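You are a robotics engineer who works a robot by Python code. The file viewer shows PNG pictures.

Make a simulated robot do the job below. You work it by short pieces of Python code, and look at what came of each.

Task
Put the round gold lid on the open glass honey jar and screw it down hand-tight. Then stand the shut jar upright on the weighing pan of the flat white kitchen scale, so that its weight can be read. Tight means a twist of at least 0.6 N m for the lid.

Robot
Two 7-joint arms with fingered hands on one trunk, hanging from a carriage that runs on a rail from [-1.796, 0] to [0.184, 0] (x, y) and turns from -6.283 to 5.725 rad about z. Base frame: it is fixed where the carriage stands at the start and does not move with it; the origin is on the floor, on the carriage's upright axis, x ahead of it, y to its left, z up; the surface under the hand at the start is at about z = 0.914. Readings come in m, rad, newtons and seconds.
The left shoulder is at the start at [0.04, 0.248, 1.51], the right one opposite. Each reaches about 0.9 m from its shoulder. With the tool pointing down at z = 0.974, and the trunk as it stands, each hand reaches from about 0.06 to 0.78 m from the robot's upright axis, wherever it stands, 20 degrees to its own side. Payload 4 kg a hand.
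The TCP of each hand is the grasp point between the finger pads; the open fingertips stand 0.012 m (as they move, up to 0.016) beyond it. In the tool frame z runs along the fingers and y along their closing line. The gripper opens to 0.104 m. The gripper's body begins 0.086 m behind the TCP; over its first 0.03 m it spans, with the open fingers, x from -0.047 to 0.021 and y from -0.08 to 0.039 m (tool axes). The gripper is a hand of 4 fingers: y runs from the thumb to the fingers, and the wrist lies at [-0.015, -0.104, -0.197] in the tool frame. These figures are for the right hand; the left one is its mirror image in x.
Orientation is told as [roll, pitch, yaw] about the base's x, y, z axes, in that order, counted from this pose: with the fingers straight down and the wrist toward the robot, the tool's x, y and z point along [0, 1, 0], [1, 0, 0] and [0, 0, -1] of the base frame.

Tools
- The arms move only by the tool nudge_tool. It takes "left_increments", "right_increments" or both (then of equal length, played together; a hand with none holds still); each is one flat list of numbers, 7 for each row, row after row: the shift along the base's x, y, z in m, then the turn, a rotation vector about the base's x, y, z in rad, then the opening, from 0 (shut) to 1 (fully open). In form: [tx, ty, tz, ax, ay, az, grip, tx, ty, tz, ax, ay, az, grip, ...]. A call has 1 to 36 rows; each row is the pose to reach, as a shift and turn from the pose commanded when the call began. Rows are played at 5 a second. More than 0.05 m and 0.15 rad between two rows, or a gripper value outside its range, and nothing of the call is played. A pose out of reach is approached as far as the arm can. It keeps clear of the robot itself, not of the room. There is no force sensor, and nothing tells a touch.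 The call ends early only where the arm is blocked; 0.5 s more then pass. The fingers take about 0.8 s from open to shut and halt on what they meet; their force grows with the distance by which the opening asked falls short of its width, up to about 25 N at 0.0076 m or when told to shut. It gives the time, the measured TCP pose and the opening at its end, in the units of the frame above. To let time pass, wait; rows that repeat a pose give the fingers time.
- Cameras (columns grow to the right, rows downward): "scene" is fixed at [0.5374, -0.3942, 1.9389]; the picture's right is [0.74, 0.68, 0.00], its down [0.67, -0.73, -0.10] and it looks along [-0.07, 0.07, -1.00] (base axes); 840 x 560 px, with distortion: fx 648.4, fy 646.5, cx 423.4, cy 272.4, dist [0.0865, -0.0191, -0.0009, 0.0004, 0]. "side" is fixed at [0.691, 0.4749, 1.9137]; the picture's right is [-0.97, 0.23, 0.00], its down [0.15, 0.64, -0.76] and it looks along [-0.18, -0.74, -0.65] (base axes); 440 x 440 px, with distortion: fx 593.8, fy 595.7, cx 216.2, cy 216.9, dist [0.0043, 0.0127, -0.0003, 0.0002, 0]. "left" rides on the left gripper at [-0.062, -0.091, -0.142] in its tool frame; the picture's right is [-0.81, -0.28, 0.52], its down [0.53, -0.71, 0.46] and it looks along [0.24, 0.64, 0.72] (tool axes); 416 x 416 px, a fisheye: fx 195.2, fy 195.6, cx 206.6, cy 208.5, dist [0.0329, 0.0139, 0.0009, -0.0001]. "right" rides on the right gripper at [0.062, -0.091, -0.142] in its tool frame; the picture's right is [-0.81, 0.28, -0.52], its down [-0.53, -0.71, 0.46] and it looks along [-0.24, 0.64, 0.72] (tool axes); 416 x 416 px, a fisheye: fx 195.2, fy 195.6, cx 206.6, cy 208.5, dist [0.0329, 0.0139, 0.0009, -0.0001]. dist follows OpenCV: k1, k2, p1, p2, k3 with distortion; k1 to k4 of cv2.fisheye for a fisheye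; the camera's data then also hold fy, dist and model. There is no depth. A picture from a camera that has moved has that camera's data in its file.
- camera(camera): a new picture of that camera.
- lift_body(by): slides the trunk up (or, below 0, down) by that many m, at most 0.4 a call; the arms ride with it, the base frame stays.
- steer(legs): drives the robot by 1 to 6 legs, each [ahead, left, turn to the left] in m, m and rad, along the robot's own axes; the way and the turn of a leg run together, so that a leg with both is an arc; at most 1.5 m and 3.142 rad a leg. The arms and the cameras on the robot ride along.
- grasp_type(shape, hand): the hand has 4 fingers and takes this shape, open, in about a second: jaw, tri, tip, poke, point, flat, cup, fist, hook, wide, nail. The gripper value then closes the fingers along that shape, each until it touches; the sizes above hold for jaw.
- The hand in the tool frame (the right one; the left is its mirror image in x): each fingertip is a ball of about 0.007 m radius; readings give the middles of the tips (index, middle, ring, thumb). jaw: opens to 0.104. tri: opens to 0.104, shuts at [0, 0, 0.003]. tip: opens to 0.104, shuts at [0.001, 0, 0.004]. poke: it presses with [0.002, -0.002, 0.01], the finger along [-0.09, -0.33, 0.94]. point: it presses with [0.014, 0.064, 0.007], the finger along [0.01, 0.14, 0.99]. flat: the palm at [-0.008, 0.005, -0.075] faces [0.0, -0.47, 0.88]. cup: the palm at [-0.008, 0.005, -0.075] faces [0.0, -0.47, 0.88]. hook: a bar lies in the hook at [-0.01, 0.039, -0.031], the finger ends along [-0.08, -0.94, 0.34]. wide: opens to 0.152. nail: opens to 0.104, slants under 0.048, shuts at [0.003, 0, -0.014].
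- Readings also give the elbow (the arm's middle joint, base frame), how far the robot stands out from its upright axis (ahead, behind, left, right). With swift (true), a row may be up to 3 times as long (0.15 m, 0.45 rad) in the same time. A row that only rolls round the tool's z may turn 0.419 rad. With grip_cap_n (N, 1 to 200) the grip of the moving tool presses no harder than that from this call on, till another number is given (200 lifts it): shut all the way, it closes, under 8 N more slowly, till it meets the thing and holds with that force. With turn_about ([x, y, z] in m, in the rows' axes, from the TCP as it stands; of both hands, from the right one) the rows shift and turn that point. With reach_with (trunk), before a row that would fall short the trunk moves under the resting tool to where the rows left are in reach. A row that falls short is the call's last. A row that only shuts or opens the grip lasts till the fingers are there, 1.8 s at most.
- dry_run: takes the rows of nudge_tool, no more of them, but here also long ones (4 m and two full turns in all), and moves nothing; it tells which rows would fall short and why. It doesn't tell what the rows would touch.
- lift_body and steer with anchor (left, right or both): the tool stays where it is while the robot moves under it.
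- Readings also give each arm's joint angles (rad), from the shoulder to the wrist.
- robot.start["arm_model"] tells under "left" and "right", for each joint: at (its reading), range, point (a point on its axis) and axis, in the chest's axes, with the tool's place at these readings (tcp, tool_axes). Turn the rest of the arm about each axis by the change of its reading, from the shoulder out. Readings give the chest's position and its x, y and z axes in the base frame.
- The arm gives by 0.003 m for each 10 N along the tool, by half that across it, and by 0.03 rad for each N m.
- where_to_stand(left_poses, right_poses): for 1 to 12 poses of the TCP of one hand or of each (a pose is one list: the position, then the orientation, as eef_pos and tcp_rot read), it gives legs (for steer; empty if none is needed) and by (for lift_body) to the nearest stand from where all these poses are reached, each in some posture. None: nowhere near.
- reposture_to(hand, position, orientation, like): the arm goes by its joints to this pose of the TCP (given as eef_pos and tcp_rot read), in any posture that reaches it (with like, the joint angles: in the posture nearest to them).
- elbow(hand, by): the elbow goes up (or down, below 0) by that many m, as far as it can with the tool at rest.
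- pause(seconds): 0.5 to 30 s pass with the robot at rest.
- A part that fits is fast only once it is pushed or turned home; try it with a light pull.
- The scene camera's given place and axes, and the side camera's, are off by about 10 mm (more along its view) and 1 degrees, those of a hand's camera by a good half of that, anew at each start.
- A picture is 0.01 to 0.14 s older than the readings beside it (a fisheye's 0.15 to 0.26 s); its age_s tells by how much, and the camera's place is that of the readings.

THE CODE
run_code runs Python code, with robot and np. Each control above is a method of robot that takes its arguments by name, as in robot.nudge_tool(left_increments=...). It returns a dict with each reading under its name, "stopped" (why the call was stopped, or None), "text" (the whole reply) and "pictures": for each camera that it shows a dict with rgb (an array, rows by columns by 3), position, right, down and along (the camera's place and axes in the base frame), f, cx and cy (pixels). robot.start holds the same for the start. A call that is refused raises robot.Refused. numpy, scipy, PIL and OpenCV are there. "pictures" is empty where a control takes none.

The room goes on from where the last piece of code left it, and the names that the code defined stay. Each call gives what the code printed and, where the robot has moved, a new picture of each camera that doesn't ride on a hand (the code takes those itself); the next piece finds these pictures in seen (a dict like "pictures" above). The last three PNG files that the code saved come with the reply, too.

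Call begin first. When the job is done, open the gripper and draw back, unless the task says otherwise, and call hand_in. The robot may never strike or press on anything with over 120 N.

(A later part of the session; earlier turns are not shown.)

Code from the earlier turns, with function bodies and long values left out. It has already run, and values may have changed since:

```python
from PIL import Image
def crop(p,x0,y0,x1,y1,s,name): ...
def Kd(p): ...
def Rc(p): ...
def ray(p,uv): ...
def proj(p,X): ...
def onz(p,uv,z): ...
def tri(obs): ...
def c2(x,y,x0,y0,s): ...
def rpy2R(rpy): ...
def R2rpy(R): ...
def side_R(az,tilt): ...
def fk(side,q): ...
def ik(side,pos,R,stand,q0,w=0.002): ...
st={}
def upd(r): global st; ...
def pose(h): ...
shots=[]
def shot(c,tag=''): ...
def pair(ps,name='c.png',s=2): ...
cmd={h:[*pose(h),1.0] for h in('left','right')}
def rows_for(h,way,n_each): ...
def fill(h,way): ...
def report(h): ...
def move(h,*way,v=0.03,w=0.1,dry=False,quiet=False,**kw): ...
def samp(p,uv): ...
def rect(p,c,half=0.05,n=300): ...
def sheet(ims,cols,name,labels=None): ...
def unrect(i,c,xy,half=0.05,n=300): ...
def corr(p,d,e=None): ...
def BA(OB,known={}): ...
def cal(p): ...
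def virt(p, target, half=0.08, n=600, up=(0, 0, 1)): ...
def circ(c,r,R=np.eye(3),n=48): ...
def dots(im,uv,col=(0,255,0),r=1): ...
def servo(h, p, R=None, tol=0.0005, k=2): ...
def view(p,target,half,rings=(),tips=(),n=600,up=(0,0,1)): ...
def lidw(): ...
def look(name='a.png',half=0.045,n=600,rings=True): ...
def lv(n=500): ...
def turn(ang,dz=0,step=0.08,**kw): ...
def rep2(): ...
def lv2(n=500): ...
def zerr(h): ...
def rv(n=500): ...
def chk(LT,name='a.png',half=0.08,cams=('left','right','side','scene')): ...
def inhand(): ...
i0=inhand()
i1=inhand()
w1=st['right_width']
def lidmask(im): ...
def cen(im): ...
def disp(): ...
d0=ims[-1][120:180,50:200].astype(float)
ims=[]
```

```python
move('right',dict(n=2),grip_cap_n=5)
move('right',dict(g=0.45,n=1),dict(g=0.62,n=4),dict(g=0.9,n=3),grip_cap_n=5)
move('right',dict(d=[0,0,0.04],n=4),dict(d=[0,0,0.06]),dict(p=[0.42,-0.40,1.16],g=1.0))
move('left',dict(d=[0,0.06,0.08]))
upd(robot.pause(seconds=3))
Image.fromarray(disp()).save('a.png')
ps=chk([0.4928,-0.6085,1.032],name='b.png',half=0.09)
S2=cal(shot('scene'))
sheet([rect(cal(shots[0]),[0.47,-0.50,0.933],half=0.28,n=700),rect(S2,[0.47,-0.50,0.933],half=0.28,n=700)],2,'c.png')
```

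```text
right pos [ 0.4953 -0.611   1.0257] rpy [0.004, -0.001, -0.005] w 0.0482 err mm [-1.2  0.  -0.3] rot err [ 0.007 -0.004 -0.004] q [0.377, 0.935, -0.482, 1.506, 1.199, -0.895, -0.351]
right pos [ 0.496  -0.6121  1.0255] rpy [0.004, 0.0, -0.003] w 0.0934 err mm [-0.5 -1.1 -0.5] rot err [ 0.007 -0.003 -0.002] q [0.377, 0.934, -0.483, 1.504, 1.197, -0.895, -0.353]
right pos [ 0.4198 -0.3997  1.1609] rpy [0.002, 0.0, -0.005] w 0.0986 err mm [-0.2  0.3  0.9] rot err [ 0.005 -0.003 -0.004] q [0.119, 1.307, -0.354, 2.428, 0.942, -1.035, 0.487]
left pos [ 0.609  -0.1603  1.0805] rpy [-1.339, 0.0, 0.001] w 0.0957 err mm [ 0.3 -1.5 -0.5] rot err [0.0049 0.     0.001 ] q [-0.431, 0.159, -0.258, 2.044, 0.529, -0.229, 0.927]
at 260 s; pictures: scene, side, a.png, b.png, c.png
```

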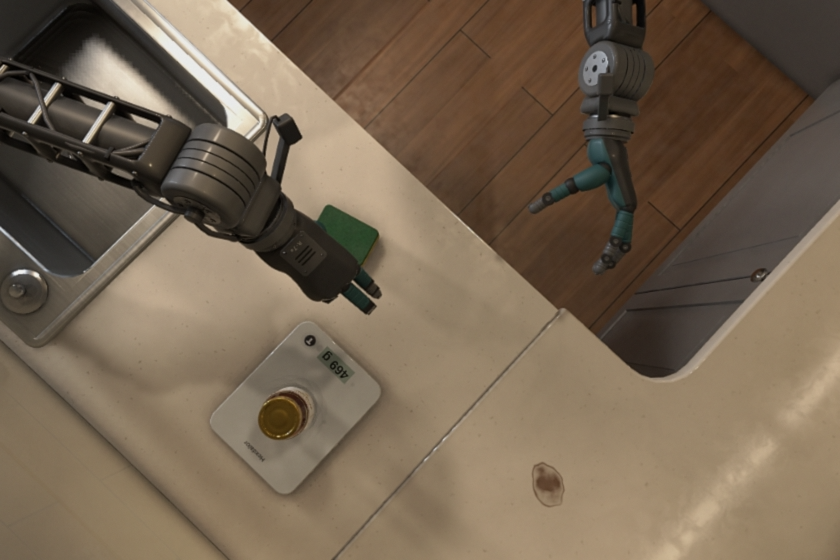

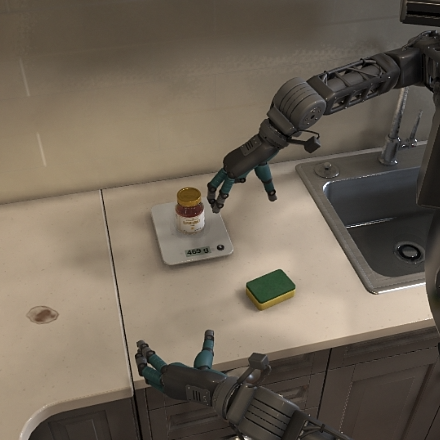

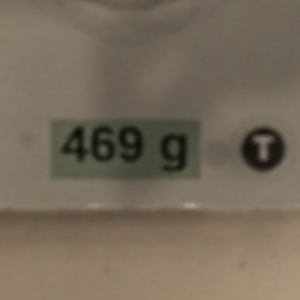

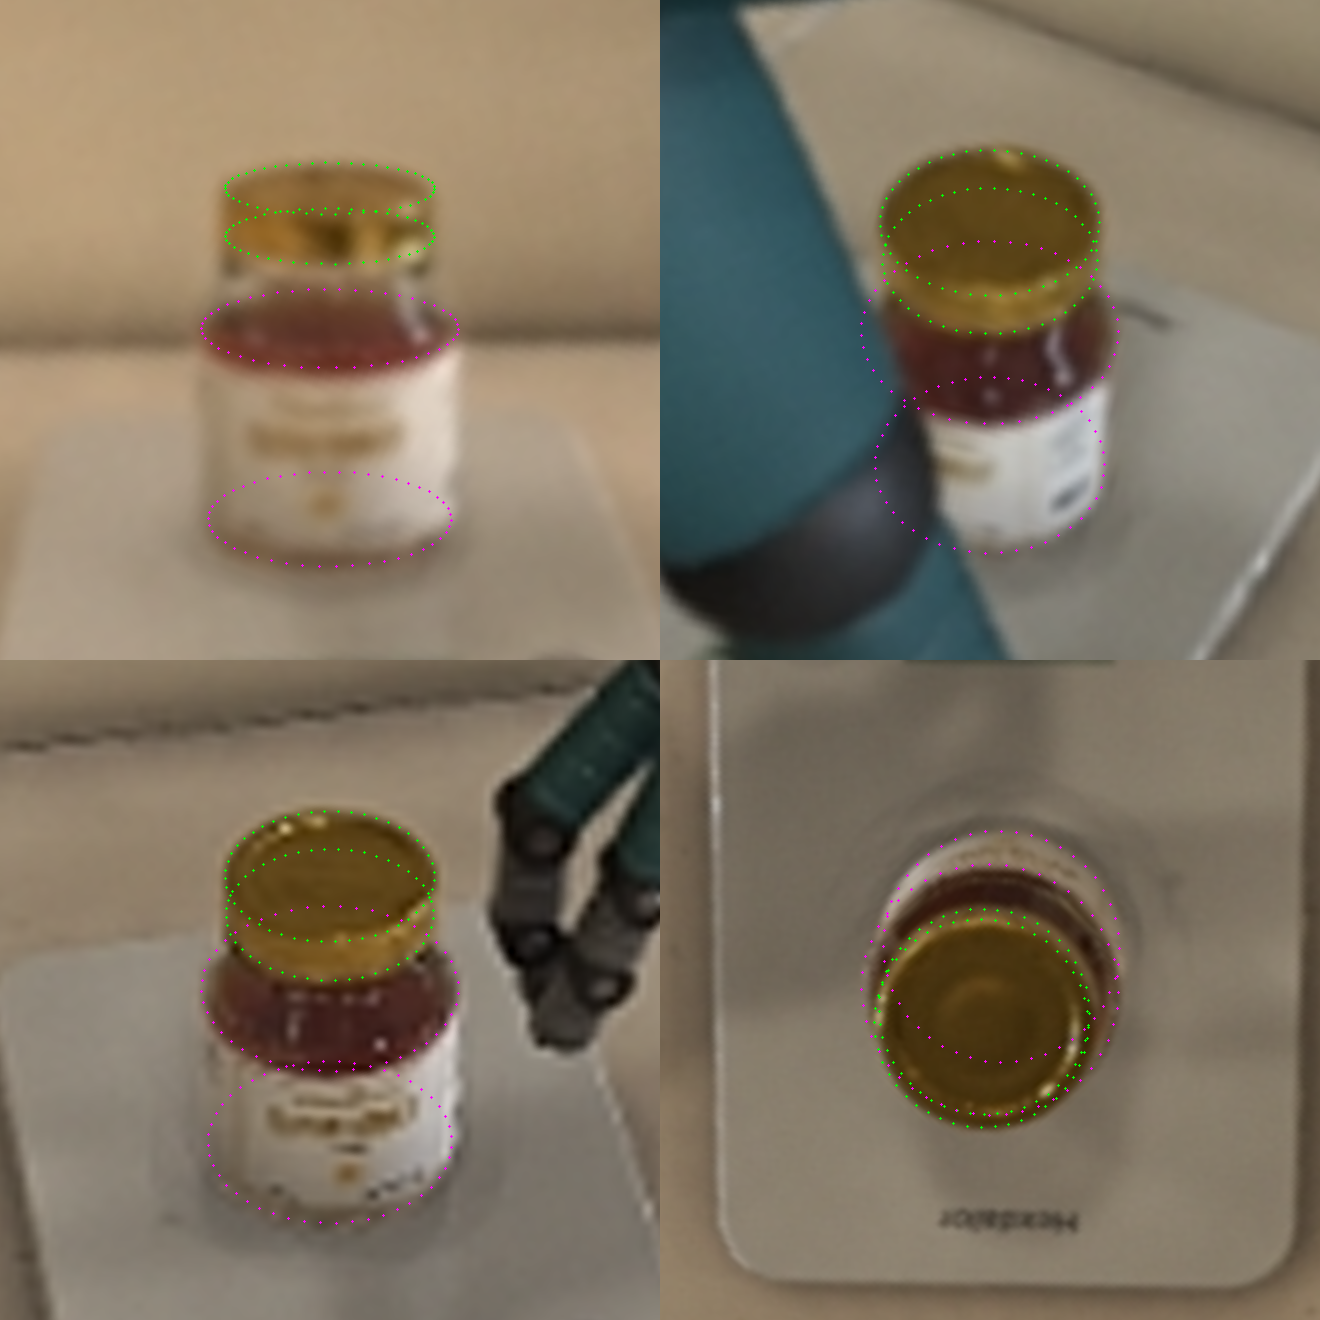

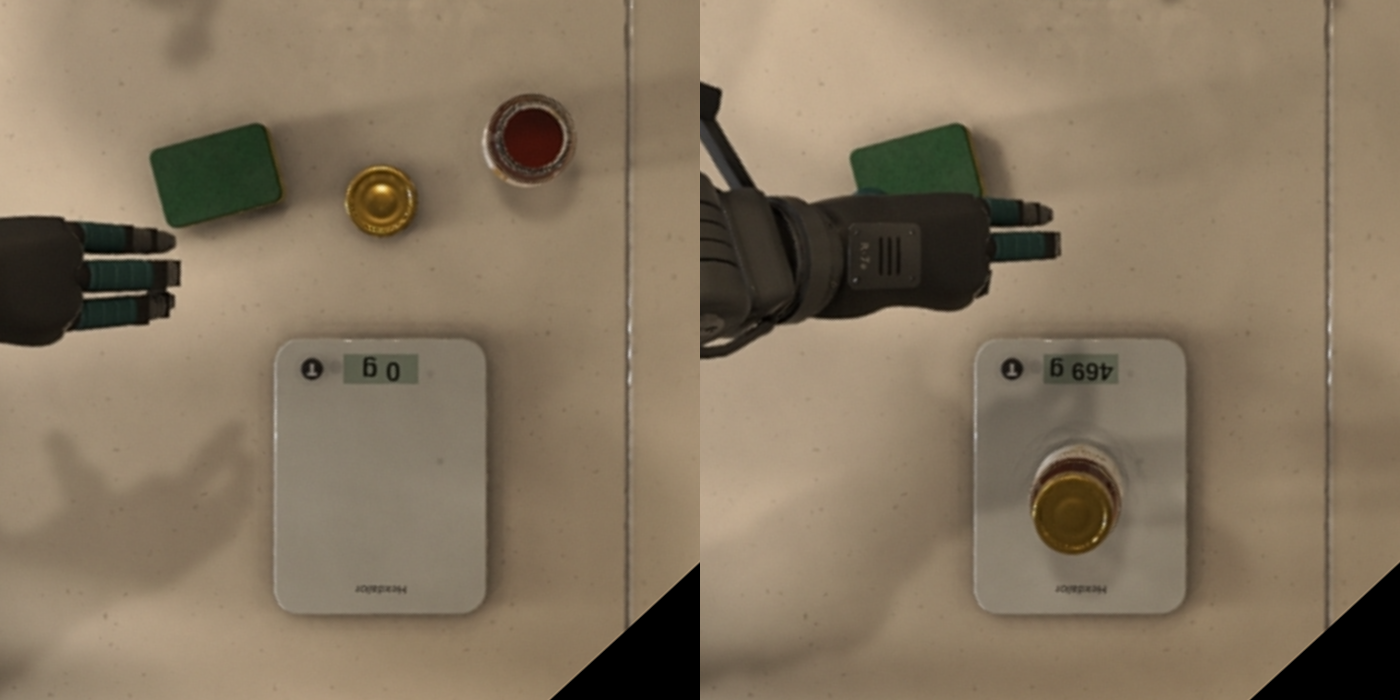

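Request:
hand_in()

```text
Handed in.
```

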